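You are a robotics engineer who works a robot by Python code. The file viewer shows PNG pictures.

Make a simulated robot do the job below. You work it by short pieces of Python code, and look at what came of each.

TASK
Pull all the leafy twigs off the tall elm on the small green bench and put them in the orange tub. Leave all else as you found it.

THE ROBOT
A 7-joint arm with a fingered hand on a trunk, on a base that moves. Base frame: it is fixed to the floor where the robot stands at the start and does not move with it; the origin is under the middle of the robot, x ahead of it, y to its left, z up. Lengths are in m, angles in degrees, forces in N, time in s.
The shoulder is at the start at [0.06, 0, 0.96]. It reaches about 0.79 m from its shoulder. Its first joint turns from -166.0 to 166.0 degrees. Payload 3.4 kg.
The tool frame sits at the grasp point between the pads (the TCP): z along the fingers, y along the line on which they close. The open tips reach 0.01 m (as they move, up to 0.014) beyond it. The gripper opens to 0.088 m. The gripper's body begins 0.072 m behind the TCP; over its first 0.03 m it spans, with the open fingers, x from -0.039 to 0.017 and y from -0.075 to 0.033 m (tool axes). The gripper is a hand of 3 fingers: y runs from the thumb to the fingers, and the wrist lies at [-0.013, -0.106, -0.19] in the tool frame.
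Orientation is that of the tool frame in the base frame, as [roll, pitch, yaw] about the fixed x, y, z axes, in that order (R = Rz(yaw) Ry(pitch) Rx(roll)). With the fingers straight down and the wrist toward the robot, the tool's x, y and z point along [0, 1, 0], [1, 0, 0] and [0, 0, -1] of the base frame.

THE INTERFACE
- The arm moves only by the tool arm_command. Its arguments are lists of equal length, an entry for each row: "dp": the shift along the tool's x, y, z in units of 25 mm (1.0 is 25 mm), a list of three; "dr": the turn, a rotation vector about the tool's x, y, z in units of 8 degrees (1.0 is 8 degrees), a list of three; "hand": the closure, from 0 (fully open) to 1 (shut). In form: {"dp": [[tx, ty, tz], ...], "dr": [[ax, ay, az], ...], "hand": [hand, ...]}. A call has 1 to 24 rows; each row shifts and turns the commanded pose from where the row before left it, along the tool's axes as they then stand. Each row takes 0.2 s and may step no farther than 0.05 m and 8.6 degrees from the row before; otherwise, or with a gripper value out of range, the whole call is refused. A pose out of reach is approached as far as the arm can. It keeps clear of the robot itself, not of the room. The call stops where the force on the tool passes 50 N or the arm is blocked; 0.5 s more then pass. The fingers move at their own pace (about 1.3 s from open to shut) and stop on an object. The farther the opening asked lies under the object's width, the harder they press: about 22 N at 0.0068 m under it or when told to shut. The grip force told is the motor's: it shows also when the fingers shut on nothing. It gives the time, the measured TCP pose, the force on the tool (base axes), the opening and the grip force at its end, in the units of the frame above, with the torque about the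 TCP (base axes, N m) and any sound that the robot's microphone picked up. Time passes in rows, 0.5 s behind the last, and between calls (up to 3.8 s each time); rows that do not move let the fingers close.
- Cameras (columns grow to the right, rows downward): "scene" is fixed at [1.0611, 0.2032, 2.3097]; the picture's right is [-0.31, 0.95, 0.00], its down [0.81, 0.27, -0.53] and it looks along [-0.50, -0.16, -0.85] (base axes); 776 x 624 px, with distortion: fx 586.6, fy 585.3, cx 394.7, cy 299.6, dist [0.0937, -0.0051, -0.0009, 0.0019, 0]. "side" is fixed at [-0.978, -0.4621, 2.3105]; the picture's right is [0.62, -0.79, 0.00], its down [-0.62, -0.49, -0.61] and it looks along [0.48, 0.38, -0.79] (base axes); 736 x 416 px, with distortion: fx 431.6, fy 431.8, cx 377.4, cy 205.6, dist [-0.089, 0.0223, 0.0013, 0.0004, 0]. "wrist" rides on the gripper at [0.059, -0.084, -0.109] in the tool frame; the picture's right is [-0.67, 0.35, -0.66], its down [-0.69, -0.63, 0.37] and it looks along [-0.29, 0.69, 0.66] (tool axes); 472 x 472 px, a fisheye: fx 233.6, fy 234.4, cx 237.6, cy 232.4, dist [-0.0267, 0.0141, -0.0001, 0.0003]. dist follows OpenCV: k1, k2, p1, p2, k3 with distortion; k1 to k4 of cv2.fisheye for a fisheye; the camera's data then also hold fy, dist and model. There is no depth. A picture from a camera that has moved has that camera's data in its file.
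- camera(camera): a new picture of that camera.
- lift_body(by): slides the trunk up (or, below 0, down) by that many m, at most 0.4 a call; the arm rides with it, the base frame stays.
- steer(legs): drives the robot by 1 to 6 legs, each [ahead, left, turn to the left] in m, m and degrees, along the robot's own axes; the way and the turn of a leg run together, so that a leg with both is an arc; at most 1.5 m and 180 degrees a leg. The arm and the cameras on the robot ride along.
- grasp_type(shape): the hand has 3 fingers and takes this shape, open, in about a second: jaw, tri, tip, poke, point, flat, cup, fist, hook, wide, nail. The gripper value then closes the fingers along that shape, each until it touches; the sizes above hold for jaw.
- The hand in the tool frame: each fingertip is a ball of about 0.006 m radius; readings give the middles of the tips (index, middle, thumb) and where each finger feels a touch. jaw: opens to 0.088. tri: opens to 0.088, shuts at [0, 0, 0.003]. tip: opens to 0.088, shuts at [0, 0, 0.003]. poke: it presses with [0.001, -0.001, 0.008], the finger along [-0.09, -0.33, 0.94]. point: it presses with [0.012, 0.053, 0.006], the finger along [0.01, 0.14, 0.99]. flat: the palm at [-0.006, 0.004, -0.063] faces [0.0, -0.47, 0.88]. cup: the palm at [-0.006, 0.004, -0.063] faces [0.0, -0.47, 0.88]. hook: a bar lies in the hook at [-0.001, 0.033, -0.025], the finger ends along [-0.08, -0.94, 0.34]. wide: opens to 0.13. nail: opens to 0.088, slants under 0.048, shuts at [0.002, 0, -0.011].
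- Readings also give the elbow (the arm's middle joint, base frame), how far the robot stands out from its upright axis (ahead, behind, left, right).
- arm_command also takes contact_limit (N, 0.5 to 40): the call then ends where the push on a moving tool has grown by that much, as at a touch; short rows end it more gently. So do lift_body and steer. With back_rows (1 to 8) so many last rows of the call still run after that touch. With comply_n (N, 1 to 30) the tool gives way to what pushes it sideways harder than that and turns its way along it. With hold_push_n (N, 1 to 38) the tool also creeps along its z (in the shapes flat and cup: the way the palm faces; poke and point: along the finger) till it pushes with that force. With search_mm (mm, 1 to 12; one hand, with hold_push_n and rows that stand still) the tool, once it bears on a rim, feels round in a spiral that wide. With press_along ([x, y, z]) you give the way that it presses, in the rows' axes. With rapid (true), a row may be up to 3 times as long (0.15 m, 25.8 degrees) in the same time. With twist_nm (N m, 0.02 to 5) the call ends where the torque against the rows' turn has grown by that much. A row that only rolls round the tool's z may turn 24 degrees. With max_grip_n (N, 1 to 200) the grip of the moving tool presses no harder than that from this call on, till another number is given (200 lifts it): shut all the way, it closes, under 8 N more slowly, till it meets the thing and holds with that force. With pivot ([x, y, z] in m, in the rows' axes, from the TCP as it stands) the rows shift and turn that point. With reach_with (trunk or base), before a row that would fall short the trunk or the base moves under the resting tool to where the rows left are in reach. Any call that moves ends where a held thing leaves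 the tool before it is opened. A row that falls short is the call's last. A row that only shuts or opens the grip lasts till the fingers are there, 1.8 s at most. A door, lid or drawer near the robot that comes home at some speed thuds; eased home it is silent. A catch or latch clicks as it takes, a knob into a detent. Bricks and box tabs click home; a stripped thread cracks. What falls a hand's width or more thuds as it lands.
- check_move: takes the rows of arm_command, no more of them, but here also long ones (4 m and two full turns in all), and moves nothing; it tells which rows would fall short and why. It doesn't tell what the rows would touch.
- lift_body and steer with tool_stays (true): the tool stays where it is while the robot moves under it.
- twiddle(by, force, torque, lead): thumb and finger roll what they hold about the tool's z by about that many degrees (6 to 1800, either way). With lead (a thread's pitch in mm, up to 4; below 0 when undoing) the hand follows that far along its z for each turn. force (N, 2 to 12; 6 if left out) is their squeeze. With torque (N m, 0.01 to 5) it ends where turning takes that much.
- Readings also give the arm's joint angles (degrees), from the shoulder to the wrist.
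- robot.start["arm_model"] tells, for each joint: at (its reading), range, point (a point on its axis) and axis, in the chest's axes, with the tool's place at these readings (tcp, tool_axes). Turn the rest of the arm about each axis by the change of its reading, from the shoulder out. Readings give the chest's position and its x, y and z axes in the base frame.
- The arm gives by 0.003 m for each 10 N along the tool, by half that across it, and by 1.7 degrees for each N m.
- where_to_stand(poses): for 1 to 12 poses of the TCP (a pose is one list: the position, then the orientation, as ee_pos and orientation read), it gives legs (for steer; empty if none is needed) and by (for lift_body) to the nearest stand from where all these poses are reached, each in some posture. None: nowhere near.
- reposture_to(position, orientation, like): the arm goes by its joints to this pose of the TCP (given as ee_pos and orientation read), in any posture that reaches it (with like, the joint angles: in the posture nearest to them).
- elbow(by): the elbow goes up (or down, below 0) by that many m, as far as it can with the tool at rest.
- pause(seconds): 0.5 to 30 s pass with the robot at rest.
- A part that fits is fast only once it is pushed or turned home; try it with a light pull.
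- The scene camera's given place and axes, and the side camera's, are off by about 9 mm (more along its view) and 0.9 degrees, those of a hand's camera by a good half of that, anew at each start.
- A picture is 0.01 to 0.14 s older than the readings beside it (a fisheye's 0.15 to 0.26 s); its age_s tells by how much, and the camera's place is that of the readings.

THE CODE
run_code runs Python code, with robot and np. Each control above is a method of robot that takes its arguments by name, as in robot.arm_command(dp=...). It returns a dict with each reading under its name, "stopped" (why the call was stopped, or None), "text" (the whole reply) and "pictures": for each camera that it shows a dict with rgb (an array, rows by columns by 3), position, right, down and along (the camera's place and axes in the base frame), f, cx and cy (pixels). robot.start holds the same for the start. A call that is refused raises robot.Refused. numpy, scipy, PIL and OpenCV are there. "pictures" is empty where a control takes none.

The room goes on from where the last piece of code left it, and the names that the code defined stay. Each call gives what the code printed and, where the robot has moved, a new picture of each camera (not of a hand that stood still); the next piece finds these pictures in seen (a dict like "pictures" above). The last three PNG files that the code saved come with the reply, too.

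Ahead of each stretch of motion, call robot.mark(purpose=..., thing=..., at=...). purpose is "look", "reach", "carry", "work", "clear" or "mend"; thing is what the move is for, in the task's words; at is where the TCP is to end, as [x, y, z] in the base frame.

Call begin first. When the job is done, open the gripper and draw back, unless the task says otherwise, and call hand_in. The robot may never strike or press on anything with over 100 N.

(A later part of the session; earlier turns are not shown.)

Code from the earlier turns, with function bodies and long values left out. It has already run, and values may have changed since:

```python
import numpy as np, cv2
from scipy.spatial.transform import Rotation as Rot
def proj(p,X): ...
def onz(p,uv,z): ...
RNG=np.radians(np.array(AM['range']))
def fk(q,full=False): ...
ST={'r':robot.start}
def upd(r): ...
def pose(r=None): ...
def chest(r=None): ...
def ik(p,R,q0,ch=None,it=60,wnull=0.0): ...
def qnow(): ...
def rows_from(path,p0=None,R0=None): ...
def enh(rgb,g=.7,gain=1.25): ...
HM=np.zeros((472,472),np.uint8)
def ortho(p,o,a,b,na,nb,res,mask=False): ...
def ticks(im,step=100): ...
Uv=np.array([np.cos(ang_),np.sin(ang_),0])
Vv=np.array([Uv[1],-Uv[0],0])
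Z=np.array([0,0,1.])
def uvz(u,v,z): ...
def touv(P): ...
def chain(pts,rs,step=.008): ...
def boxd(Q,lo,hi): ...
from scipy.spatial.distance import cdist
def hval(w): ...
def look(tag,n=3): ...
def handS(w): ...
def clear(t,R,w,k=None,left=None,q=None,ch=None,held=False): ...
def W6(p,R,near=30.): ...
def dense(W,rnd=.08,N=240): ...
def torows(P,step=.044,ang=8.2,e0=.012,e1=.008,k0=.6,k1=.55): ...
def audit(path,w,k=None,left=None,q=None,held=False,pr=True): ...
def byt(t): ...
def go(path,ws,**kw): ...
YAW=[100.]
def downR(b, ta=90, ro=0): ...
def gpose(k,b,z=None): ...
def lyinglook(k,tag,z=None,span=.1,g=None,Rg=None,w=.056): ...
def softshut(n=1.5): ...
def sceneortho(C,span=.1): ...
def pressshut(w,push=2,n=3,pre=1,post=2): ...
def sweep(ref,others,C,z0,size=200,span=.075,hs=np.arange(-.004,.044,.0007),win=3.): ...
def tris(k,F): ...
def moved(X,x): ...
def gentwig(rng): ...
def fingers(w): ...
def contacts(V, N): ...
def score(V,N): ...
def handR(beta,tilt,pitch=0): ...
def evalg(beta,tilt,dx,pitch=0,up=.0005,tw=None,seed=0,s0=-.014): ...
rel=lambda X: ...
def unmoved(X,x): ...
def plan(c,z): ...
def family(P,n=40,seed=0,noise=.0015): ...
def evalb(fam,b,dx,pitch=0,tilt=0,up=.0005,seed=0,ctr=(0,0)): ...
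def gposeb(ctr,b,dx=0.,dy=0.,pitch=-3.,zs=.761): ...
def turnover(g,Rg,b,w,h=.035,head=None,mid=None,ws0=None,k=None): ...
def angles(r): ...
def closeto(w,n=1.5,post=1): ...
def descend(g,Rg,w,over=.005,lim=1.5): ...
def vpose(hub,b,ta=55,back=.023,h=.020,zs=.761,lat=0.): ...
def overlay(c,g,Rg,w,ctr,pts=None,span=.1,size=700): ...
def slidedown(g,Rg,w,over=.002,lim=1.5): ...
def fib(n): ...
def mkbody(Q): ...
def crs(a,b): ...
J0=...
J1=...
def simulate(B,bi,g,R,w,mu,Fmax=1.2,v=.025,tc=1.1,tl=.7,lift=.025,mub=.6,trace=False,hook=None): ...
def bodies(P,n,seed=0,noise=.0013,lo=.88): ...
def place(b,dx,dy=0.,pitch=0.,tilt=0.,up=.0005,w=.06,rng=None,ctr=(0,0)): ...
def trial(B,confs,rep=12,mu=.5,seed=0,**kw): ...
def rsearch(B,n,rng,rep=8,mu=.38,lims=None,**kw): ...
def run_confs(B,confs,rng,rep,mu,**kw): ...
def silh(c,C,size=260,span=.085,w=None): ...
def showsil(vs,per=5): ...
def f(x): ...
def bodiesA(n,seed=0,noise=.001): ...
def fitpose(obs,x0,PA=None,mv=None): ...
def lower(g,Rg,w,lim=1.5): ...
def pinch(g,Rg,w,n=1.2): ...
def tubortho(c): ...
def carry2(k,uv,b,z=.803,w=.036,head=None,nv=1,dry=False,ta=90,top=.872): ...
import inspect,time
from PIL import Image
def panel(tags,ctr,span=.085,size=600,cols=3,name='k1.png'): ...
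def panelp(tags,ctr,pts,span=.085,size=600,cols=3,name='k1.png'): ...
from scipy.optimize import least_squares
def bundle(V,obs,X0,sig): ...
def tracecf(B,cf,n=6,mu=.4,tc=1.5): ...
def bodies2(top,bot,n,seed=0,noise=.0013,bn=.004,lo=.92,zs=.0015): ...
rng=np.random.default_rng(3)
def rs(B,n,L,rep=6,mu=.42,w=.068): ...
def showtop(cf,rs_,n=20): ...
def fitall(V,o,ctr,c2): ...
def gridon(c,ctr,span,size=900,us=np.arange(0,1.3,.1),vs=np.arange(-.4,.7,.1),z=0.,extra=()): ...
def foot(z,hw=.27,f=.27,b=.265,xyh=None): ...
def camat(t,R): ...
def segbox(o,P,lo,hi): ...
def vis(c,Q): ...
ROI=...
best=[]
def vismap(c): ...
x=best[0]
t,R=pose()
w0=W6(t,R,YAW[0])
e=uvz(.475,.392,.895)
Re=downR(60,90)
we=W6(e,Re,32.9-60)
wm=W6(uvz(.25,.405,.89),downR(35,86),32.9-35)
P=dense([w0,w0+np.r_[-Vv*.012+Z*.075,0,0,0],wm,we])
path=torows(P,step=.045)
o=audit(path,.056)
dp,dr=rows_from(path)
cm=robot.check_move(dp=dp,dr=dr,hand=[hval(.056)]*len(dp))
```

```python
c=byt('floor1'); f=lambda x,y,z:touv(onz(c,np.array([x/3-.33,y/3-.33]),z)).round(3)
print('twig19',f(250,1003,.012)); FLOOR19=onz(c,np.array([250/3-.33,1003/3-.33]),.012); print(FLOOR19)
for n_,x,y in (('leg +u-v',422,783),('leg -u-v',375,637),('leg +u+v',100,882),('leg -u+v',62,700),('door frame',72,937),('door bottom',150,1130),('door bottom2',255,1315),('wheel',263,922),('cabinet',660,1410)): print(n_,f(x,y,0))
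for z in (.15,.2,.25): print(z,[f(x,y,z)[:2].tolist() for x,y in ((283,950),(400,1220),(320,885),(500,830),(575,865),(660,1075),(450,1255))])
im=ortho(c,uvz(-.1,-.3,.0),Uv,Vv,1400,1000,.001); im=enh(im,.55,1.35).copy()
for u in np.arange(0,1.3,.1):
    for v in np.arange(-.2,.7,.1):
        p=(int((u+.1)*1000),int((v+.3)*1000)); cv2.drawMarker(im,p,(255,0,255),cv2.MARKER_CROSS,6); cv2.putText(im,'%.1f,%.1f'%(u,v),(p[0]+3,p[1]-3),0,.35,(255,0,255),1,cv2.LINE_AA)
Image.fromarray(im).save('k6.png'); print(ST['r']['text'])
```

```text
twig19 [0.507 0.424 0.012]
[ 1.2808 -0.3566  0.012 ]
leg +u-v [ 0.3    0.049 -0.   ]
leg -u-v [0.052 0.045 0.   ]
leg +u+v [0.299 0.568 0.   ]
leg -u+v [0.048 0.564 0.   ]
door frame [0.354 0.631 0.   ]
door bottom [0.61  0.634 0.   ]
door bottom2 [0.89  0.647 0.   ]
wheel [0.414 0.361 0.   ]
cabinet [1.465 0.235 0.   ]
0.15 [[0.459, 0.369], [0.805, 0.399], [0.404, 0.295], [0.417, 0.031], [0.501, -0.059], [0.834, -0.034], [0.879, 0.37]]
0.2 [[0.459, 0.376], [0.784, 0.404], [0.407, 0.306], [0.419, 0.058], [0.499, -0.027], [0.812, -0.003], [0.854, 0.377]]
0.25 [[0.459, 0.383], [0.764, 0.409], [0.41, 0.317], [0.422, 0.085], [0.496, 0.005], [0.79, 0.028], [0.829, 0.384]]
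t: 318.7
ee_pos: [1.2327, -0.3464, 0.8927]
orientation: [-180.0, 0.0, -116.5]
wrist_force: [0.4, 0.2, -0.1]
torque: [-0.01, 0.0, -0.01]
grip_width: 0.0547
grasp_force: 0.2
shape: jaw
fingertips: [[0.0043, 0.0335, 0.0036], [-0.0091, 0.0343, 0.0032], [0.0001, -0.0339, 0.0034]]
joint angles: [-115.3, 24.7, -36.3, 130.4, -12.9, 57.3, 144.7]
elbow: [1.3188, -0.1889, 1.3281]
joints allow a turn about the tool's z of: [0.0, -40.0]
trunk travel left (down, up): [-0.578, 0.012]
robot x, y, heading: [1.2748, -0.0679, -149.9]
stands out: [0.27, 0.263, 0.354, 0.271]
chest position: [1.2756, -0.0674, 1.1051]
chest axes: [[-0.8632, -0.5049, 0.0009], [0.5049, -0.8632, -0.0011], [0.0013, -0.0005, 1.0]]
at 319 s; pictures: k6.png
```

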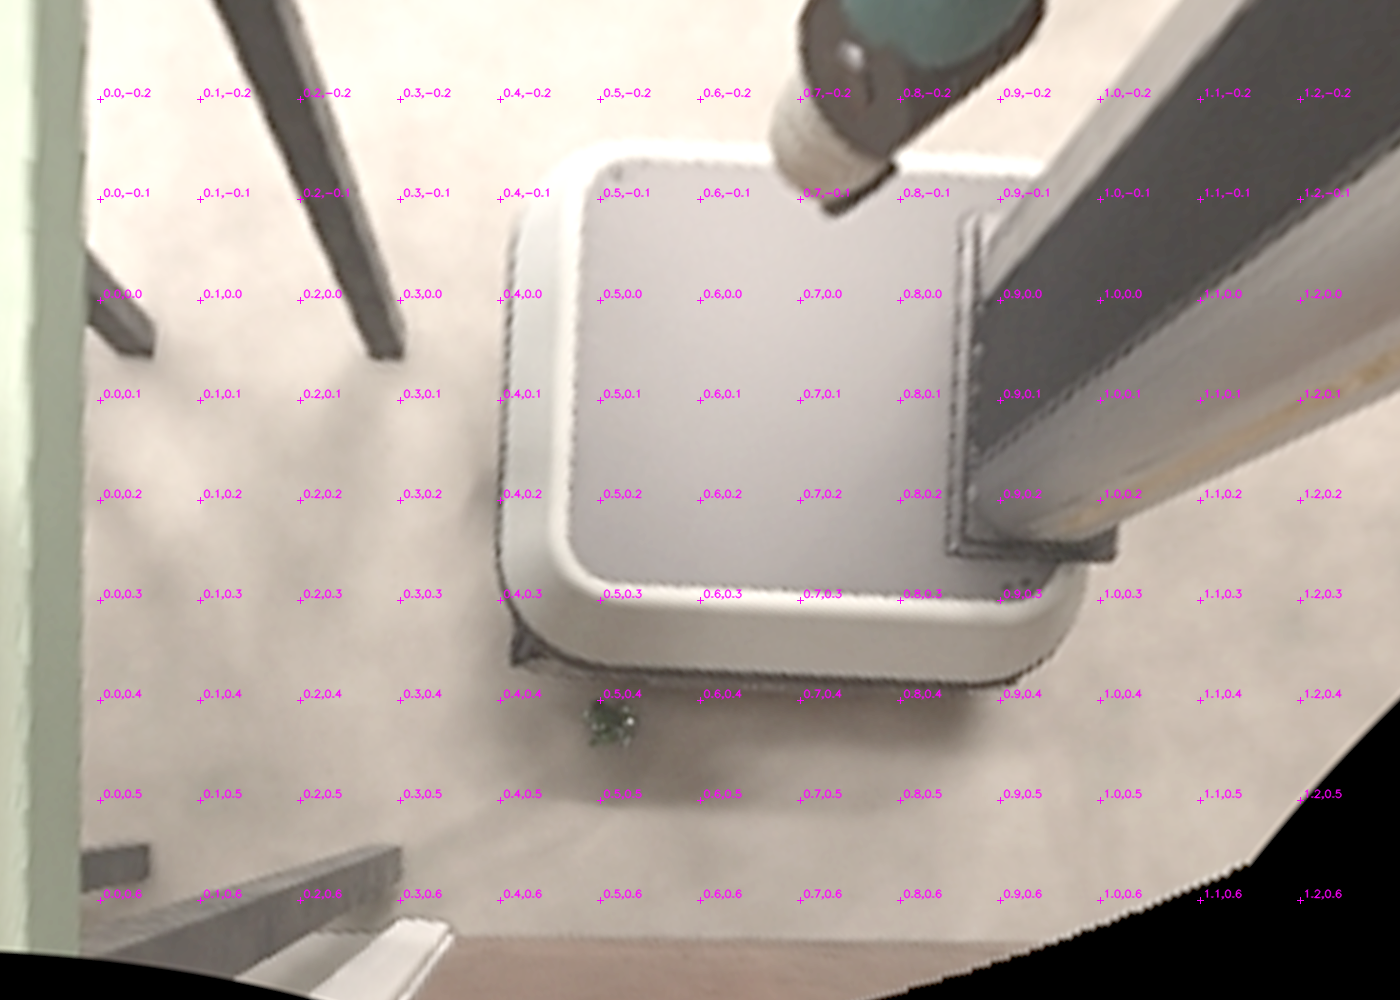

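```python
def chest_at(xyh,z):
    R=Rot.from_euler('z',xyh[2],degrees=True).as_matrix(); return np.array([xyh[0],xyh[1],z]),R
def stance(back,left=0.):
    x,y,h=ST['r']['robot x, y, heading']; d=Rot.from_euler('z',h,degrees=True).apply([-back,left,0]); return [x+d[0],y+d[1],h]
def selfd(P,ch):   # distance to own base, plate and mast (base-relative boxes)
    cp,cR=ch; Q=(P-[cp[0],cp[1],0])@cR
    def rb(Q,c,h,r,z0,z1):
        a=np.abs(Q[...,0]-c)-h[0]+r; b=np.abs(Q[...,1])-h[1]+r; s=np.hypot(np.maximum(a,0),np.maximum(b,0))+np.minimum(np.maximum(a,b),0)-r; dz=np.maximum(Q[...,2]-z1,z0-Q[...,2])
        return np.hypot(np.maximum(s,0),np.maximum(dz,0))+np.minimum(np.maximum(s,dz),0)
    return np.minimum(np.minimum(rb(Q,.01,(.25,.215),.04,0,.22),rb(Q,.03,(.17,.14),.02,cp[2]-.25,cp[2]-.15)),rb(Q,-.18,(.085,.12),.02,0,1.7))
def floord(P):
    Q=touv(P); d=np.minimum(.628-Q[...,1],boxd(Q,[0,0,.70],[.34,.6,.762]))
    for lo,hi in (([.26,.02,0],[.305,.06,.75]),([.26,.545,0],[.305,.59,.75]),([.29,.61,0],[.36,.7,2.]),([.39,.55,1.01],[.56,.63,1.05])): d=np.minimum(d,boxd(Q,lo,hi))
    return d
def clearF(t,R,w,q,ch=None):
    ch=ch or chest(); H,nf=handS(w); P=H[:,:3]@R.T+t; r=H[:,3]; _,_,pts,_=fk(q,True); pts=pts@ch[1].T+ch[0]
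    A=np.array(chain([pts[2],pts[3],pts[4],pts[5]],[.05,.055,.042,.042])); P=np.vstack([P,A[:,:3]]); r=np.r_[r,A[:,3]]
    return (selfd(P,ch)-r).min(),(floord(P)-r).min()
def floorscan(P0,ch,bs=range(-180,180,20),seeds=None):
    d=ch[1].T@(P0-ch[0]); a=np.degrees(np.arctan2(d[1],d[0]-.06))
    for b in bs:
        R=downR(b); g=np.r_[P0[:2],.012]; out=[]
        for s in ([a,80,0,70,0,-30,j] for j in (-120,0,120)):
            q,e=ik(g,R,np.radians(s),ch,80)
            if e<1e-3: out.append((round(np.degrees(np.minimum(q-RNG[:,0],RNG[:,1]-q)).min()),np.degrees(q).round().astype(int).tolist(),(np.array(clearF(g,R,.06,q,ch))*1000).round().tolist()))
        print(b,max(out) if out else None)
for back in (.2,.28):
    print('back',back); floorscan(FLOOR19,chest_at(stance(back),.53))
```

```text
back 0.2
-180 (4, [-28, 114, 28, 23, -13, 77, -152], [-8.0, 96.0])
-160 (12, [-18, 106, 29, 43, -9, 62, -139], [30.0, 127.0])
-140 (16, [-9, 102, 30, 58, -4, 47, -130], [49.0, 155.0])
-120 (26, [-27, 92, -2, 70, -115, -43, 26], [55.0, 148.0])
-100 (28, [-16, 90, 10, 81, -104, -27, 19], [19.0, 147.0])
-80 (26, [-3, 92, 23, 90, -62, -16, -20], [-12.0, 148.0])
-60 (28, [-8, 90, 20, 96, -23, -29, -36], [-22.0, 151.0])
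-40 (26, [-9, 92, 23, 99, 0, -41, -41], [-37.0, 160.0])
-20 (32, [-42, 86, 4, 98, 22, -42, -3], [-51.0, 156.0])
0 (30, [-40, 88, 11, 94, 46, -46, -11], [-27.0, 123.0])
20 (28, [-39, 90, 17, 88, 67, -51, -15], [10.0, 96.0])
40 (25, [-39, 93, 21, 78, 85, -56, -16], [41.0, 81.0])
60 (21, [-40, 97, 24, 67, 101, -62, -16], [50.0, 70.0])
80 (16, [-40, 102, 26, 54, 114, -69, -14], [31.0, 53.0])
100 (10, [-40, 108, 29, 39, 125, -77, -10], [7.0, 49.0])
120 (0, [-43, 118, 29, 14, 139, -86, -8], [-33.0, 57.0])
140 None
160 None
back 0.28
-180 None
-160 None
-140 None
-120 (11, [-26, 107, -9, 35, -123, -59, 45], [24.0, 148.0])
-100 (21, [-22, 97, -2, 57, -112, -42, 41], [58.0, 147.0])
-80 (25, [-11, 93, 13, 70, -102, -23, 32], [68.0, 148.0])
-60 (25, [-6, 93, 21, 79, -45, -16, -17], [49.0, 151.0])
-40 (28, [-45, 90, -15, 84, -19, -33, 27], [42.0, 160.0])
-20 (29, [-48, 89, -10, 85, 13, -28, 15], [22.0, 156.0])
0 (28, [-53, 90, -11, 82, 51, -23, 1], [24.0, 123.0])
20 (27, [-51, 91, -4, 75, 89, -30, -25], [46.0, 96.0])
40 (23, [-44, 95, 7, 63, 104, -45, -33], [55.0, 81.0])
60 (16, [-41, 102, 15, 47, 115, -59, -35], [27.0, 70.0])
80 None
100 None
120 None
140 None
160 None
at 319 s; pictures: none, as the robot has not moved
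```

```python
def auditF(path,w,ch=None,q=None,pr=True):
    ch=ch or chest(); q=qnow() if q is None else q; out=[];emax=0;jump=0;mg=999
    for p,R in path:
        q2,e=ik(p,R,q,ch); jump=max(jump,np.degrees(np.abs(q2-q).max())); q=q2; emax=max(emax,e); mg=min(mg,np.degrees(np.minimum(q-RNG[:,0],RNG[:,1]-q)).min()); out.append(clearF(p,R,w,q,ch))
    out=np.array(out)
    if pr: print('rows',len(path),'self/room',out.min(0).round(3),'at',out.argmin(0),'ikerr %.4f jump %.0f margin %.0f'%(emax,jump,mg),np.degrees(q).round())
    return out,emax,jump,q
S=stance(.27); t,R=pose(); x,y,h=ST['r']['robot x, y, heading']; t1=t+[S[0]-x,S[1]-y,0]; ch=chest_at(S,1.105)
e=uvz(.525,.425,.72); Re=downR(-25,90)
P=dense([W6(t1,R,YAW[0]),W6(uvz(.56,.425,.85),downR(25),32.9-25),W6(e,Re,32.9+25)]); path=torows(P,step=.045); o=auditF(path,.056,ch); print(o[0].T.round(3))
for dz in (.4,.575):
    c_=camat(e-Z*dz,Re); u=proj(c_,FLOOR19)[0]; print(dz,u.round(),HM[int(u[1]),int(u[0])],touv(c_['position']).round(3))
Image.fromarray(HM).save('k1.png')
```

```text
rows 13 self/room [0.034 0.08 ] at [0 4] ikerr 0.0001 jump 12 margin 17 [-96.  88. -52. 115. -27. -40.  96.]
[[0.034 0.055 0.086 0.094 0.102 0.105 0.101 0.093 0.085 0.078 0.067 0.058 0.055]
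 [0.095 0.096 0.093 0.089 0.08  0.081 0.089 0.104 0.114 0.127 0.124 0.122 0.122]]
0.4 [125. 310.] 255 [0.619 0.444 0.423]
0.575 [165. 297.] 255 [0.619 0.444 0.248]
at 319 s; pictures: k1.png
```

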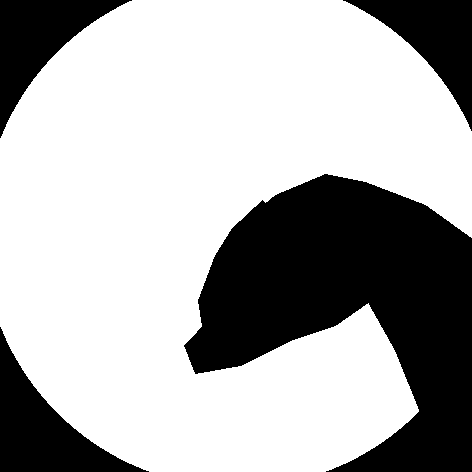

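```python
robot.mark(purpose='mend',thing='fallen leafy twig',at=(e-Z*.575).tolist())
r=upd(robot.steer(legs=[[-.27,0,0]])); print(r['stopped'],r['robot x, y, heading'],touv(pose()[0]).round(3),r.get('heard'))
if not r['stopped']:
    t,R=pose(); w0=W6(t,R,YAW[0]); we=W6(e,Re,32.9+25)
    P=dense([w0,W6(uvz(.56,.425,.85),downR(25),32.9-25),we]); path=torows(P,step=.045); o=auditF(path,.056)
    dp,dr=rows_from(path); cm=robot.check_move(dp=dp,dr=dr,hand=[hval(.066)]*len(dp)); print(cm['text'])
    if o[0].min()>.02 and 'every row is in reach' in cm['text']:
        r=go(path,.066,max_grip_n=20); YAW[0]=we[3]; print(r['elbow'],touv(np.array(r['elbow'])),r['trunk travel left (down, up)'])
        c=look('f19a',2)
```

```text
None [1.5125, 0.0688, -149.8] [0.743 0.401 0.893] None
rows 13 self/room [0.033 0.08 ] at [0 4] ikerr 0.0001 jump 12 margin 17 [-95.  88. -53. 115. -28. -40.  97.]
every row is in reach
fingertips at the last pose, as now bent (base frame): [[1.283, -0.377, 0.717], [1.271, -0.37, 0.717], [1.315, -0.317, 0.717]]
go: t 324.7 None err mm [-0.6 -0.  -0.2] deg 0.4 w 0.0659 grip 0.2 q [-93.  84. -50. 115. -27. -38.  91.] [] {}
[1.5763, -0.196, 1.107] [0.8422 0.4501 1.107 ] [-0.578, 0.012]
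at 325 s; pictures: scene, wrist, side
```

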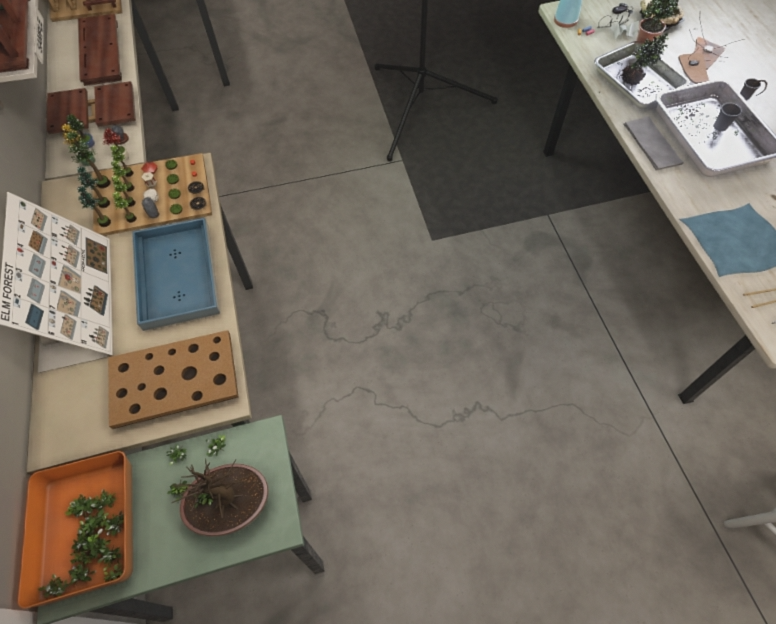

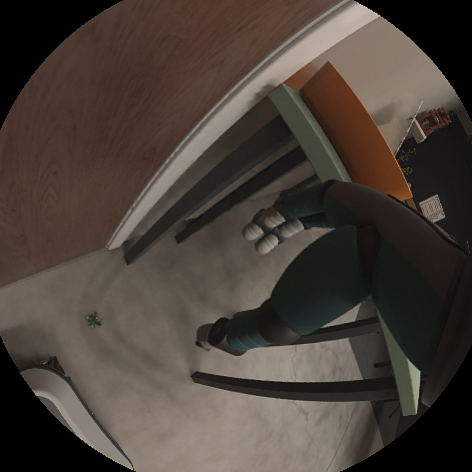

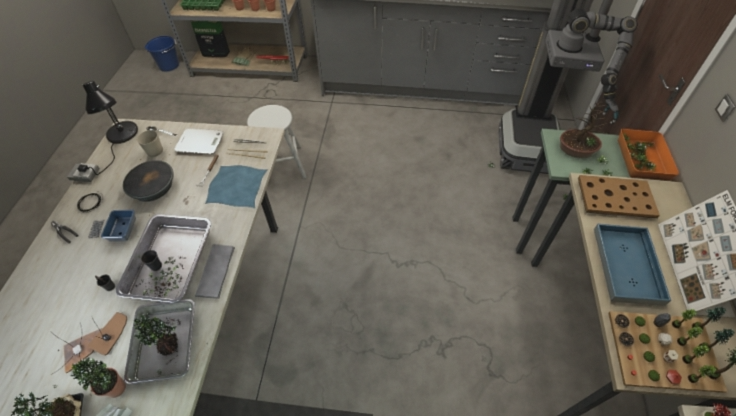

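```python
robot.mark(purpose='mend',thing='fallen leafy twig',at=(pose()[0]-Z*.575).tolist())
r=upd(robot.lift_body(by=-.4)); print(r['stopped'],r['t'],touv(pose()[0]).round(3)); c=look('f19b',3)
if not r['stopped']:
    r=upd(robot.lift_body(by=-.175)); print(r['stopped'],r['t'],touv(pose()[0]).round(3),r['trunk travel left (down, up)'],r['joint angles']); c=look('f19c',4)
_=panel(['floor1','f19a','f19b','f19c'],FLOOR19,span=.1,size=600,cols=2,name='k2.png')
```

```text
None 330.2 [0.526 0.426 0.321]
None 332.9 [0.525 0.425 0.145] [-0.003, 0.587] [-93.0, 85.1, -50.4, 114.5, -26.5, -38.3, 91.4]
at 333 s; pictures: scene, wrist, side, k2.png
```

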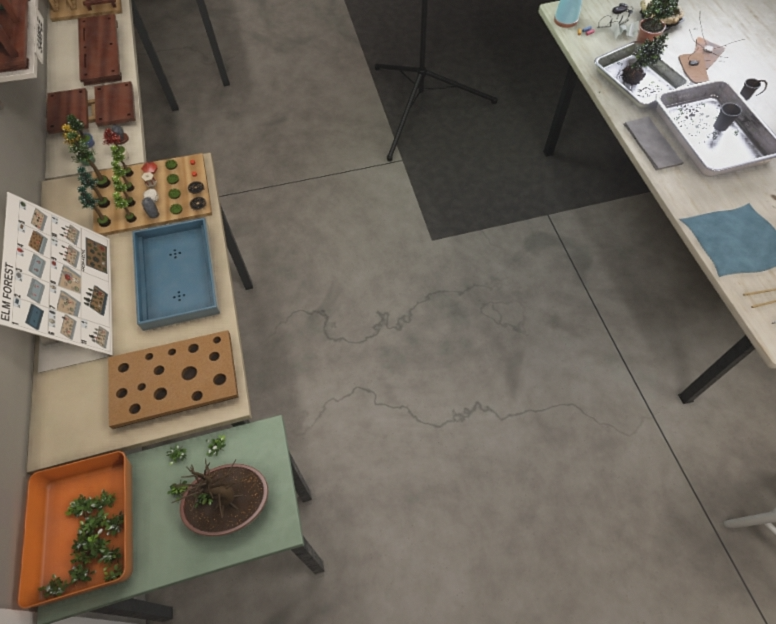

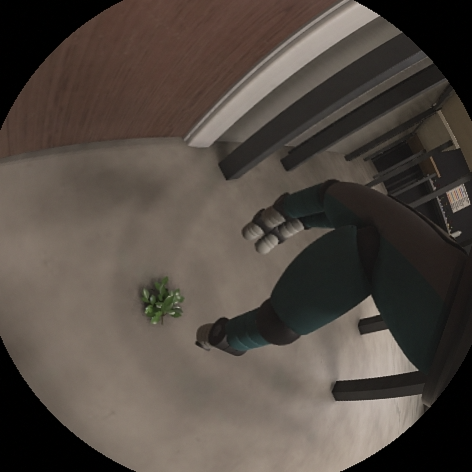

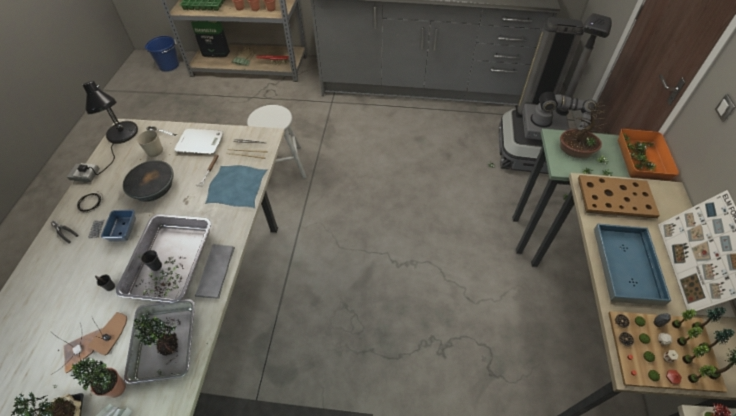

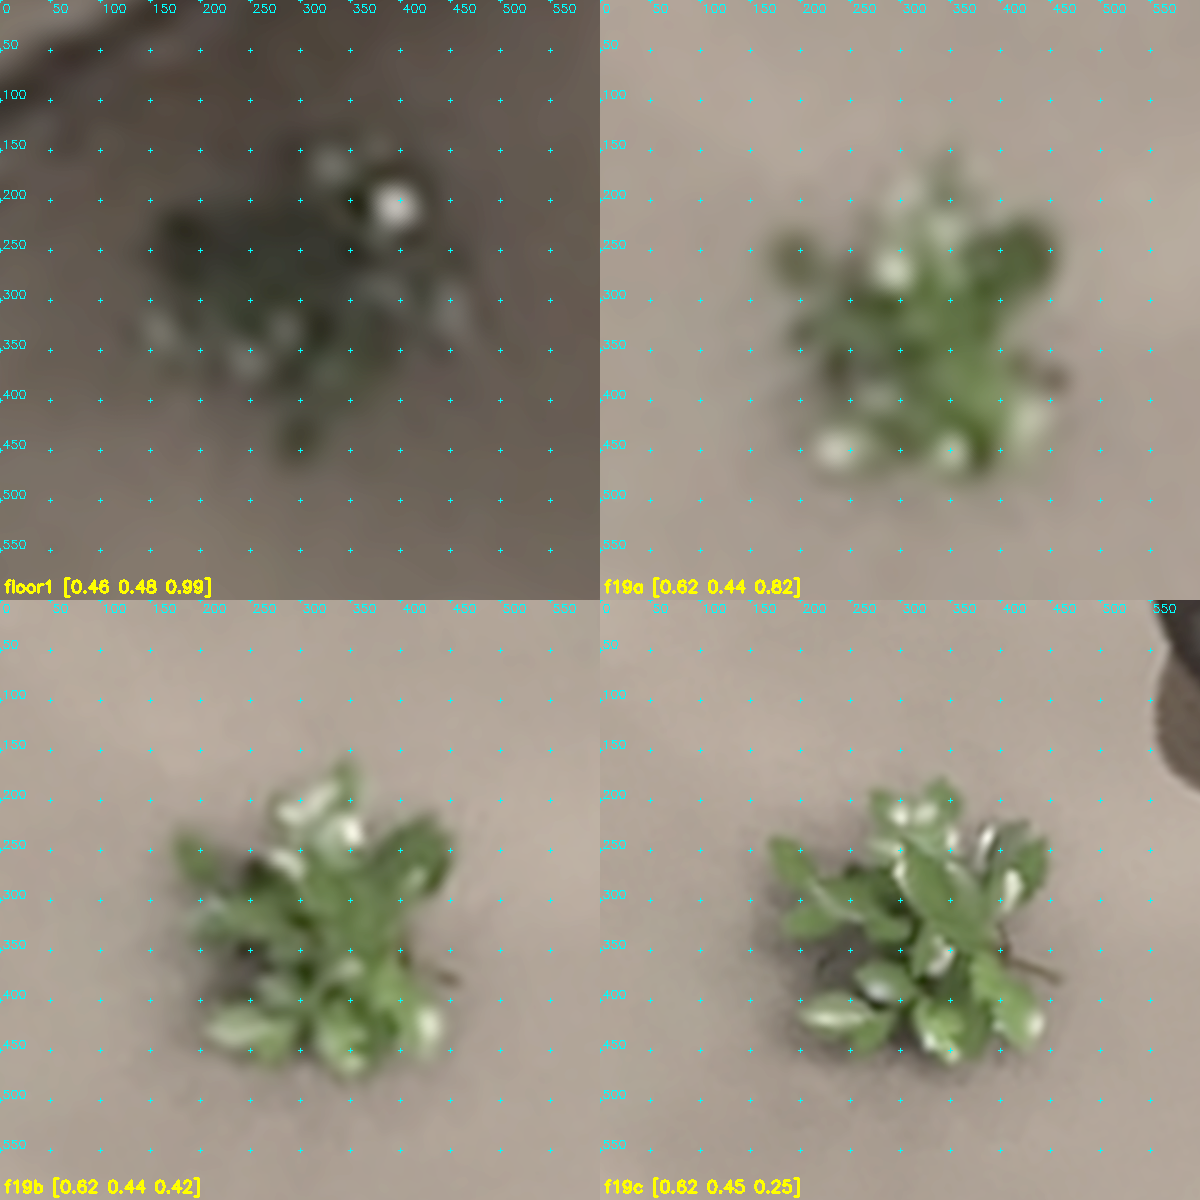

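```python
T19=uvz(.503,.426,.012)
t,R=pose(); Re=downR(-65); e=T19-Re[:,1]*.03; e[2]=.055
c_=camat(e,Re); print(proj(c_,T19).round(),touv(c_['position']).round(3))
P=dense([W6(t,R,YAW[0]),W6(e,Re,32.9+65)]); path=torows(P,step=.03); o=auditF(path,.066); print(o[0].T.round(3))
dp,dr=rows_from(path); cm=robot.check_move(dp=dp,dr=dr,hand=[hval(.066)]*len(dp)); print(cm['text'])
if o[0].min()>.015 and 'every row is in reach' in cm['text']:
    robot.mark(purpose='mend',thing='fallen leafy twig',at=e.tolist())
    r=go(path,.066); YAW[0]=32.9+65; c=look('f19d',4)
    V19=panel(['f19b','f19c','f19d'],T19,span=.085,size=600,cols=3,name='k3.png')
```

```text
[[211. 262.]] [0.6   0.353 0.158]
rows 6 self/room [0.03  0.126] at [3 0] ikerr 0.0000 jump 6 margin 11 [-74. 107. -52.  92. -27. -67.  61.]
[[0.051 0.038 0.031 0.03  0.033 0.032]
 [0.126 0.13  0.137 0.146 0.157 0.164]]
every row is in reach
fingertips at the last pose, as now bent (base frame): [[1.287, -0.368, 0.051], [1.273, -0.369, 0.051], [1.271, -0.29, 0.051]]
go: t 334.6 None err mm [0.7 0.7 0.6] deg 0.2 w 0.0659 grip 0.2 q [-73. 105. -50.  93. -29. -67.  59.] [] {}
at 335 s; pictures: scene, wrist, side, k3.png
```

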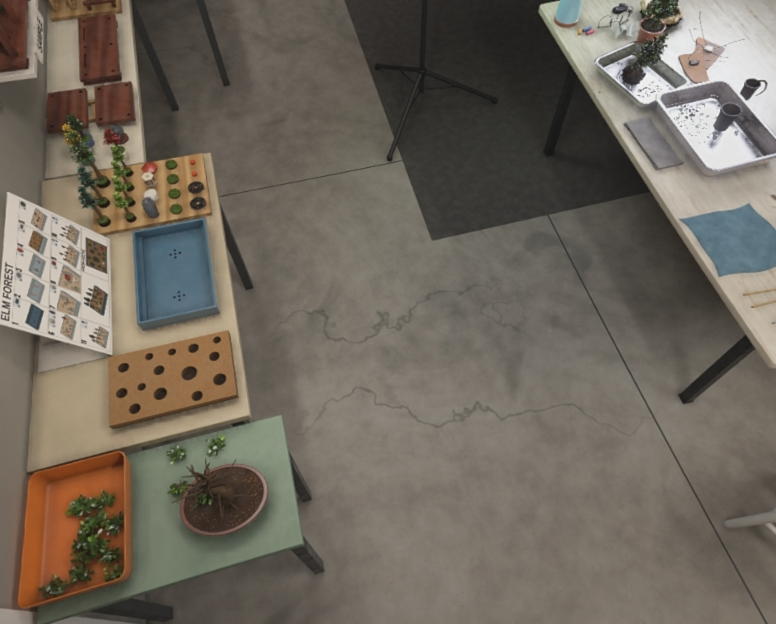

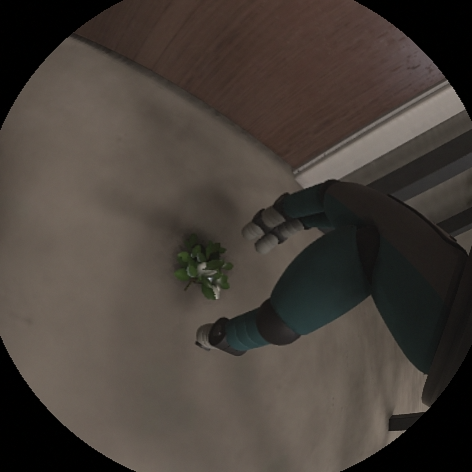

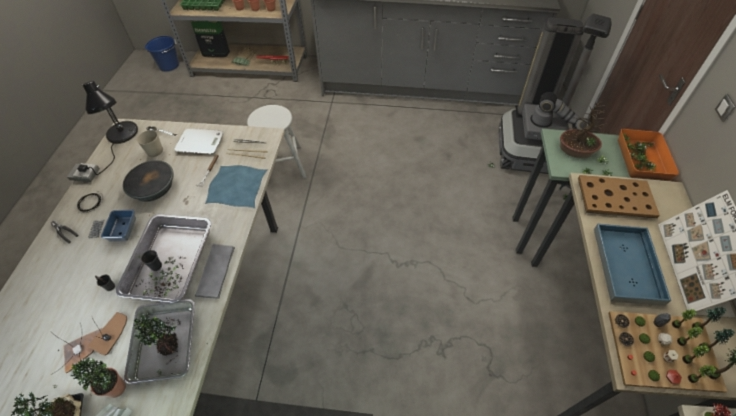

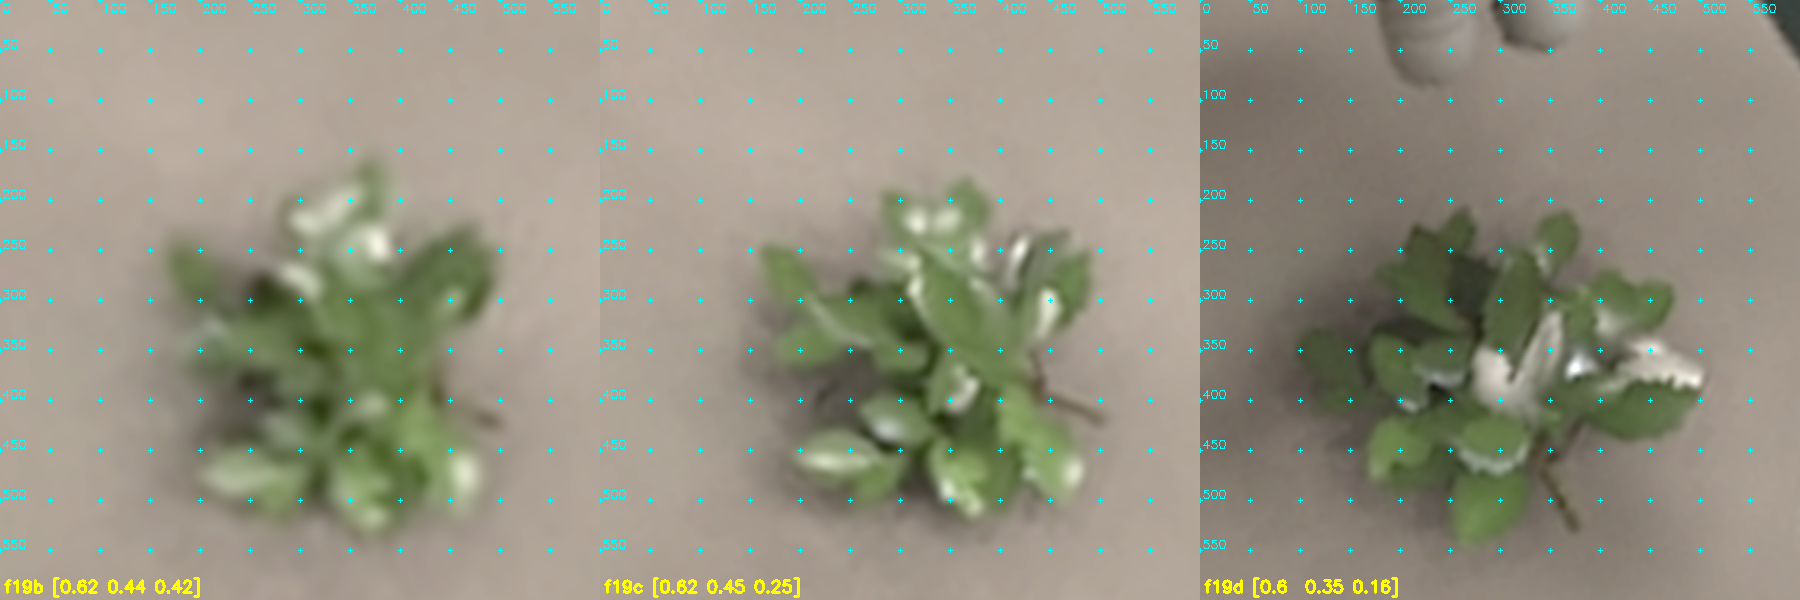

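```python
def opanel(tags,ctr,span=.08,size=800,cols=2,name='k1.png',pts=None,gam=.55,gain=1.5):
    ims=[]; res=span/size; o=ctr-Uv*span/2-Vv*span/2
    for t_ in tags:
        c=byt(t_); im=ticks(enh(ortho(c,o,Uv,Vv,size,size,res),gam,gain),50); cv2.putText(im,t_+' '+str((touv(np.array(c['position']))-touv(ctr)).round(2)),(4,size-8),0,.55,(255,255,0),2)
        for n_,X in (pts or {}).items():
            p=onz(c,proj(c,X)[0],ctr[2])-o; u=(int(p@Uv/res),int(p@Vv/res)); cv2.circle(im,u,3,(255,0,0),-1); cv2.putText(im,str(n_),(u[0]+4,u[1]-3),0,.45,(255,0,255),1,cv2.LINE_AA)
        ims.append(im)
    while len(ims)%cols: ims.append(np.zeros_like(ims[0]))
    Image.fromarray(np.vstack([np.hstack(ims[i:i+cols]) for i in range(0,len(ims),cols)])).save(name)
def otri(obs,ctr,span=.08,size=800,sig=None):
    # obs[view][name]=(x,y) in opanel pixels; per-view plane offsets are fitted too
    res=span/size; views=list(obs); names=sorted({n_ for d in obs.values() for n_ in d}); C={t_:touv(np.array(byt(t_)['position']))-touv(ctr) for t_ in views}
    def pr(X,t_): c=C[t_]; return (c[:2]+(X[:2]-c[:2])*c[2]/(c[2]-X[2]))/res+size/2
    def f(x):
        X=x[:3*len(names)].reshape(-1,3)*1e-3; o=x[3*len(names):].reshape(-1,2); r=[]
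        for j,t_ in enumerate(views):
            for n_,uv in obs[t_].items(): r+=list((pr(X[names.index(n_)],t_)+o[j]-uv[:2])/(uv[2] if len(uv)>2 else 7))
            r+=list(o[j]/(sig or {}).get(t_,10))
        return np.r_[r,X[:,2]/.03]
    s=least_squares(f,np.zeros(3*len(names)+2*len(views)),loss='soft_l1'); X=s.x[:3*len(names)].reshape(-1,3)*1e-3; o=s.x[3*len(names):].reshape(-1,2)
    for n_,x in zip(names,X): print(n_,((x+[0,0,ctr[2]-ZS[0]])*1000).round(1),{t_:(pr(x,t_)+o[j]-obs[t_][n_][:2]).round().astype(int).tolist() for j,t_ in enumerate(views) if n_ in obs[t_]})
    print({t_:o[j].round().tolist() for j,t_ in enumerate(views)}); return {n_:ctr+Uv*x[0]+Vv*x[1]+Z*x[2] for n_,x in zip(names,X)}
ZS=[0.]; T19=uvz(.510,.425,.012)
opanel(['f19a','f19b','f19c','f19d'],T19,name='k4.png')
```

```text
at 335 s; pictures: k4.png
```

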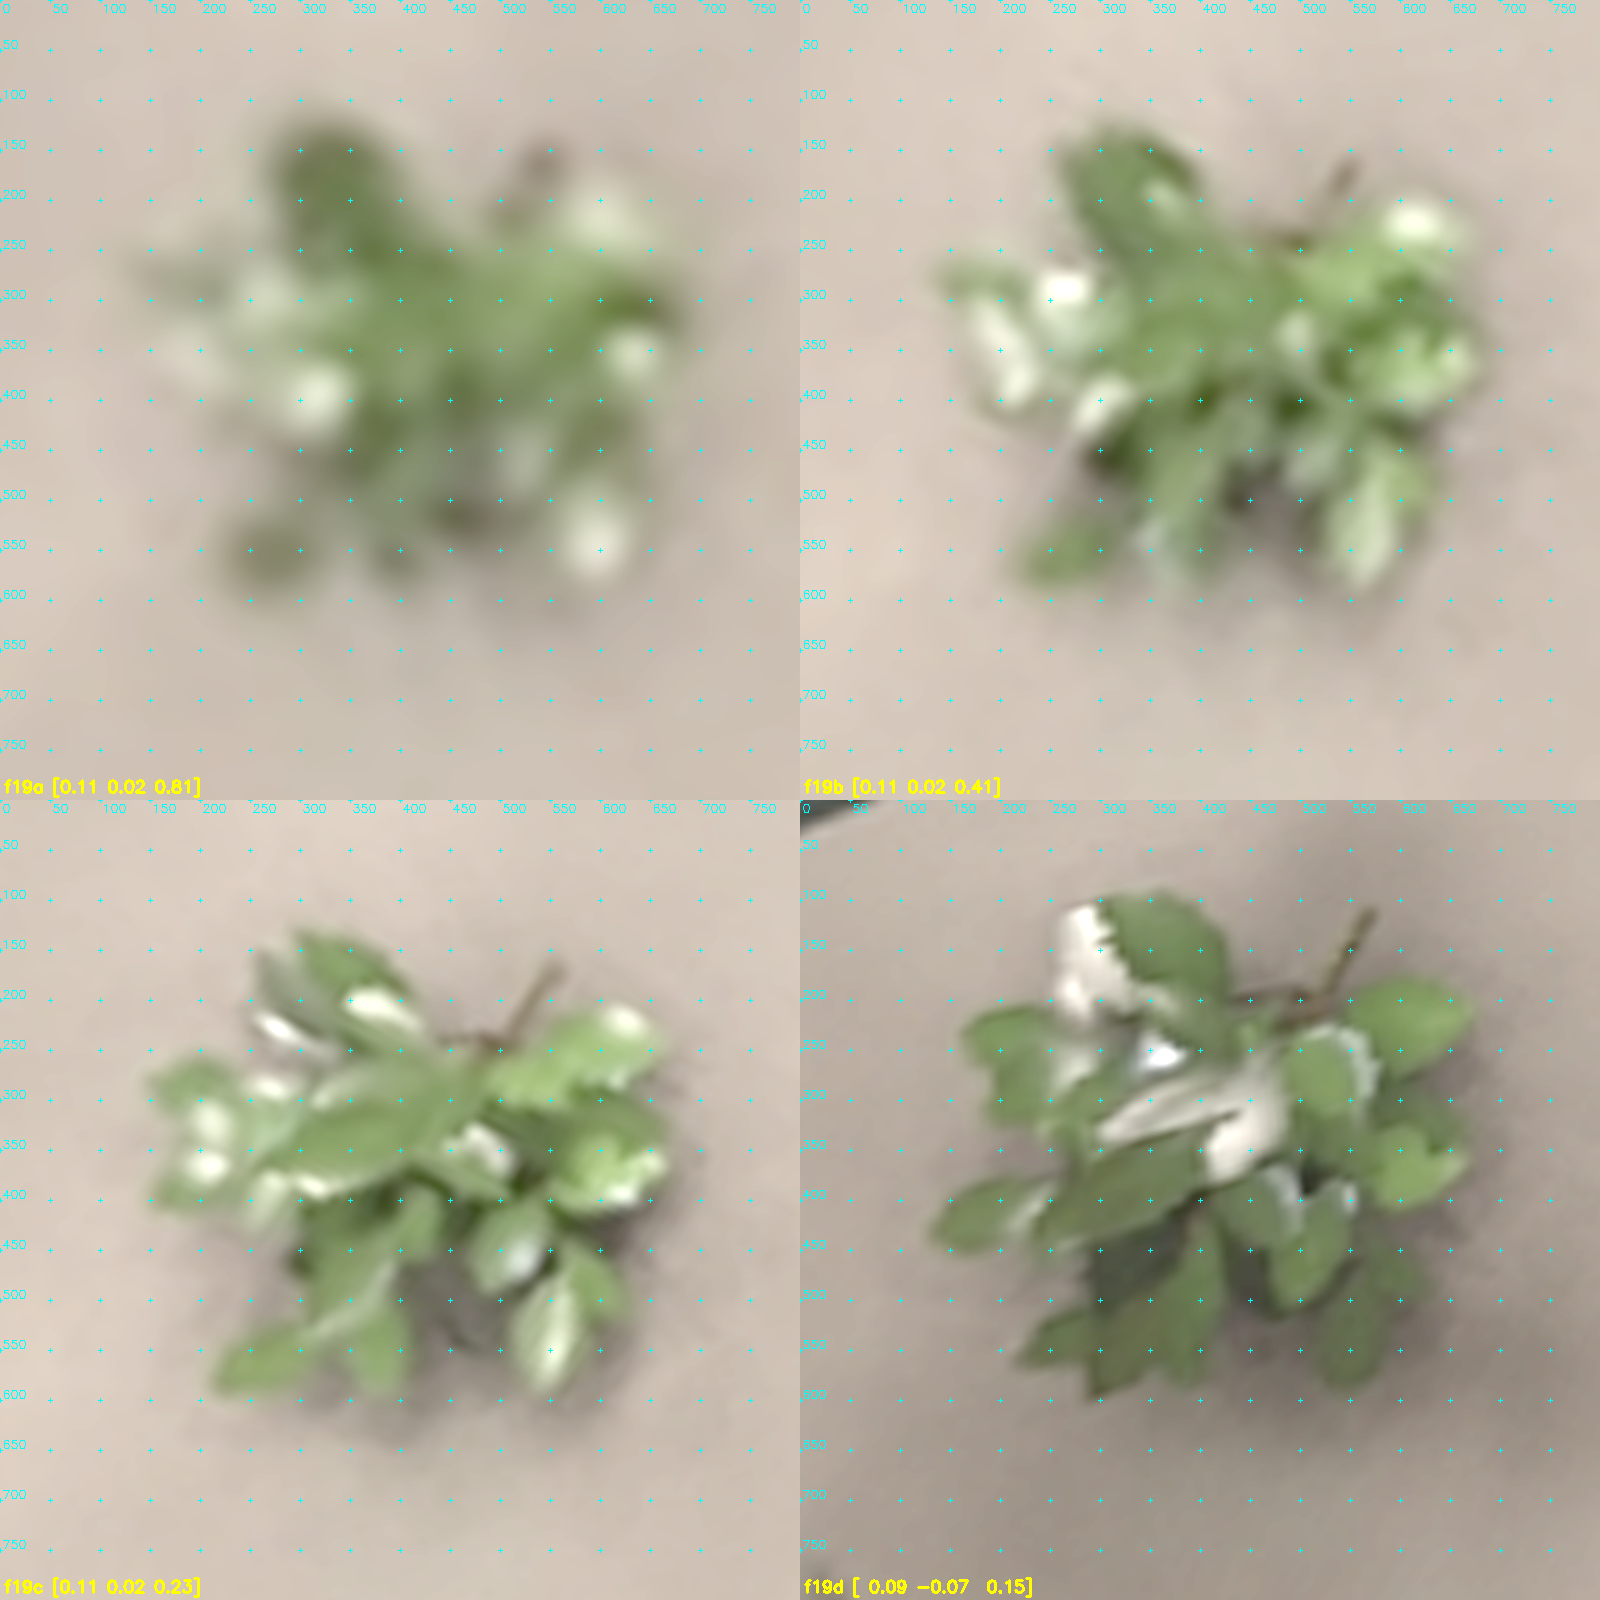

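```python
o19={'f19c':dict(stalk=(557,163),hub=(510,245),G=(290,130),G2=(255,152),H=(145,285),H2=(147,400),A=(210,590),B=(380,597),B2=(305,545),C=(540,592),D=(628,515),E=(668,360),F=(668,240),F2=(620,203),mid=(490,492),top=(258,385),G3=(400,175)),
'f19d':dict(stalk=(572,110),hub=(522,203),G=(295,100),G2=(265,108),H=(163,235),H2=(130,437),A=(212,567),B=(385,587),B2=(290,600),C=(535,592),D=(630,490,12),E=(668,362),F=(673,210),F2=(620,177),mid=(485,510),top=(235,440),G3=(410,125)),
'f19b':dict(stalk=(555,160,10),hub=(510,240,10),H=(130,272,12),A=(215,585,12),C=(555,595,12),E=(675,365,12),F=(668,240,12),G=(295,125,12))}
P19w=otri(o19,T19)
top19=np.array([touv(X)-[.510,.425,0] for X in P19w.values()]+[(.008,-.008,.017),(.018,-.008,.016)])
bot19=np.array([(.012,-.022,0),(-.022,-.012,0),(.008,.012,0),(-.008,.008,0)]); c19=np.array([.001,-.003,0]); ctr19=np.array([.510,.425])+c19[:2]
B19=bodies2(top19-c19,bot19-c19,12,6,bn=.003,noise=.001)
def bscan(B,bs,dxs=(-.012,-.006,0,.006,.012),rep=12,**kw):
    confs=[{**dict(b=b,dx=dx,dy=0.,pitch=-3.,tilt=0.,w=.072),**kw} for b in bs for dx in dxs]
    res=run_confs(B,confs,rng,rep,.42,tc=1.6).reshape(len(bs),-1)
    for b,x in zip(bs,res): print('%4d'%b,x.round(1))
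    return res
_=bscan(B19,list(range(-180,180,15)))
```

```text
A [-20.   18.6   9.9] {'f19c': [-1, -2], 'f19d': [1, 1], 'f19b': [-2, 3]}
B [-1.8 19.5 11.4] {'f19c': [2, 1], 'f19d': [-2, -1]}
B2 [-4.4 14.5 21.1] {'f19c': [2, 1], 'f19d': [-2, -1]}
C [14.7 19.  13.3] {'f19c': [-1, 0], 'f19d': [3, 1], 'f19b': [-5, -3]}
D [22.  11.2  9.1] {'f19c': [0, 0], 'f19d': [1, 0]}
E [27.5 -4.  13.3] {'f19c': [0, 1], 'f19d': [-1, 0], 'f19b': [3, -3]}
F [ 25.5 -16.8   7.5] {'f19c': [0, 1], 'f19d': [-1, 0], 'f19b': [2, -2]}
F2 [ 20.8 -20.6   8.6] {'f19c': [-2, 0], 'f19d': [2, 0]}
G [-12.8 -28.2   8.1] {'f19c': [0, -1], 'f19d': [2, 1], 'f19b': [-5, 0]}
G2 [-18.1 -26.5   5. ] {'f19c': [-2, -1], 'f19d': [2, 1]}
G3 [ -3.7 -24.3   3.7] {'f19c': [-1, 0], 'f19d': [1, 0]}
H [-29.9 -12.9   3.9] {'f19c': [0, -1], 'f19d': [-1, -1], 'f19b': [4, 7]}
H2 [-20.9   0.4  19.1] {'f19c': [0, 0], 'f19d': [0, 0]}
hub [  8.7 -16.7   5.4] {'f19c': [2, 0], 'f19d': [-2, 0], 'f19b': [-1, 0]}
mid [11.   9.2 16. ] {'f19c': [0, 0], 'f19d': [0, 0]}
stalk [ 12.5 -25.6   2.6] {'f19c': [3, 1], 'f19d': [-2, 0], 'f19b': [-2, -3]}
top [-8.8 -0.8 22. ] {'f19c': [-1, 0], 'f19d': [1, 0]}
{'f19c': [-3.0, 2.0], 'f19d': [-3.0, -5.0], 'f19b': [6.0, 2.0]}
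-180 [0.  0.  0.1 0.3 0. ]
-165 [0. 0. 0. 0. 0.]
-150 [0.  0.1 0.1 0.  0. ]
-135 [0.  0.  0.  0.1 0. ]
-120 [0.  0.  0.4 0.3 0. ]
-105 [0.  0.4 0.7 0.3 0.2]
 -90 [0.2 0.4 0.8 0.3 0. ]
 -75 [0.2 0.5 0.6 0.2 0. ]
 -60 [0.  0.6 0.4 0.  0. ]
 -45 [0.  0.2 0.6 0.3 0.1]
 -30 [0.  0.3 0.2 0.2 0. ]
 -15 [0.1 0.6 0.3 0.2 0.1]
   0 [0.  0.2 0.2 0.3 0.1]
  15 [0.  0.  0.  0.1 0. ]
  30 [0. 0. 0. 0. 0.]
  45 [0. 0. 0. 0. 0.]
  60 [0.  0.  0.2 0.5 0.2]
  75 [0.  0.2 0.7 0.6 0.5]
  90 [0.1 0.2 0.5 0.5 0.4]
 105 [0.  0.2 0.5 0.8 0.3]
 120 [0.  0.1 0.4 0.7 0. ]
 135 [0.  0.1 0.2 0.2 0. ]
 150 [0.  0.1 0.5 0.2 0.1]
 165 [0.  0.  0.8 0.5 0. ]
at 335 s; pictures: none, as the robot has not moved
```

```python
def cem(B,mean,sd,iters=3,n=90,rep=12,lims=None,mu=.42,w=.066,pr=True):
    keys=list(mean); m=np.array([mean[k] for k in keys],float); s=np.array([sd[k] for k in keys],float); L=dict(up=(.0004,.02)); L.update(lims or {}); AX=[];AY=[]
    for it in range(iters):
        X=m+rng.normal(size=(n,len(keys)))*s
        for j,k in enumerate(keys):
            if k in L: X[:,j]=np.clip(X[:,j],*L[k])
        confs=[{**dict(dy=0.,tilt=0.,pitch=0.,w=w),**dict(zip(keys,map(float,x)))} for x in X]; y=run_confs(B,confs,rng,rep,mu,tc=1.6); AX.append(X);AY.append(y)
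        el=np.argsort(-y-rng.random(n)*1e-3)[:max(8,n//5)]; m=X[el].mean(0); s=.3*s+.7*X[el].std(0)
        if pr: print(it,'mean %.2f elite %.2f'%(y.mean(),y[el].mean()),{k:(round(a*1000,1),round(b*1000,1)) if k in('dx','dy','up') else (round(a,1),round(b,1)) for k,a,b in zip(keys,m.tolist(),s.tolist())})
    best={**dict(dy=0.,tilt=0.,pitch=0.,w=w),**dict(zip(keys,map(float,m)))}; print('check',run_confs(B,[best],rng,72,mu,tc=1.6)); return best
t0=time.time(); cf19=cem(B19,dict(b=-92,dx=0,pitch=-4,up=.001,tilt=0),dict(b=12,dx=.004,pitch=5,up=.0015,tilt=15),4); print(time.time()-t0)
```

```text
0 mean 0.23 elite 0.62 {'b': (-91.5, 9.7), 'dx': (0.3, 3.3), 'pitch': (-0.5, 3.5), 'up': (0.9, 0.9), 'tilt': (-0.2, 9.1)}
1 mean 0.53 elite 0.75 {'b': (-91.1, 10.5), 'dx': (-0.1, 2.1), 'pitch': (-0.9, 2.2), 'up': (0.7, 0.6), 'tilt': (1.8, 7.9)}
2 mean 0.59 elite 0.77 {'b': (-91.5, 9.3), 'dx': (-1.1, 1.6), 'pitch': (-0.1, 1.6), 'up': (0.6, 0.4), 'tilt': (2.1, 5.2)}
3 mean 0.69 elite 0.83 {'b': (-88.0, 8.9), 'dx': (-0.8, 1.5), 'pitch': (0.2, 1.4), 'up': (0.7, 0.3), 'tilt': (1.5, 4.2)}
check [0.7361]
89.71099948883057
at 335 s; pictures: none, as the robot has not moved
```

```python
def gcf(ctr,cf,zs,w=None):
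    R0=downR(cf['b']); R=R0@Rot.from_euler('yx',[cf.get('tilt',0.),cf.get('pitch',0.)],degrees=True).as_matrix(); g=uvz(ctr[0],ctr[1],0)+R0[:,0]*cf['dx']+R0[:,1]*cf.get('dy',0.)
    J=(J0+(J1-J0)*(w or cf['w'])/.088).reshape(9,3); J[[0,3,6],2]=[.0036,.0032,.0034]; J=J@R.T; g[2]=zs+cf['up']-(J[:,2]-np.array([.006,.007,.0085]*3)).min(); return g,R
cf19=dict(b=-90.,dx=-.001,dy=0.,pitch=-.5,tilt=0.,up=.0006,w=.062)
g,Rg=gcf(ctr19,cf19,0.); print(touv(g).round(4))
t,R=pose(); wg=W6(g,Rg,32.9+90)
P=dense([W6(t,R,YAW[0]),wg+np.r_[0,0,.03,0,0,0],wg],rnd=.008); path=torows(P,step=.014,e0=.008,e1=.003); o=auditF(path,.062)
Hh=np.vstack(fingers(.062)); Pt=np.array(list(P19w.values())); print([round((cdist(Hh[:,:3]@R_.T+p_,Pt).min(1)-Hh[:,3]).min()*1000) for p_,R_ in path])
dp,dr=rows_from(path); cm=robot.check_move(dp=dp,dr=dr,hand=[hval(.062)]*len(dp)); print(cm['text'])
if o[0].min()>.012 and 'every row is in reach' in cm['text']:
    robot.mark(purpose='mend',thing='fallen leafy twig',at=g.tolist())
    r=go(path,.062,contact_limit=2.); YAW[0]=wg[3]; print('touch',r.get('touch'),r['fingertips'],r['wrist_force']); c=look('f19e',3)
    im,v=overlay(c,*pose(),.062,T19,list(P19w.values()),span=.11,size=800); Image.fromarray(im).save('k5.png')
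```

```text
[0.51   0.422  0.0103]
rows 7 self/room [0.001 0.151] at [6 4] ikerr 0.0002 jump 6 margin 6 [-59. 112. -52.  67. -43. -68.  47.]
[21, 19, 17, 14, 11, 10, 10]
every row is in reach
fingertips at the last pose, as now bent (base frame): [[1.309, -0.383, 0.007], [1.296, -0.39, 0.007], [1.262, -0.32, 0.006]]
at 335 s; pictures: scene, wrist, side
```

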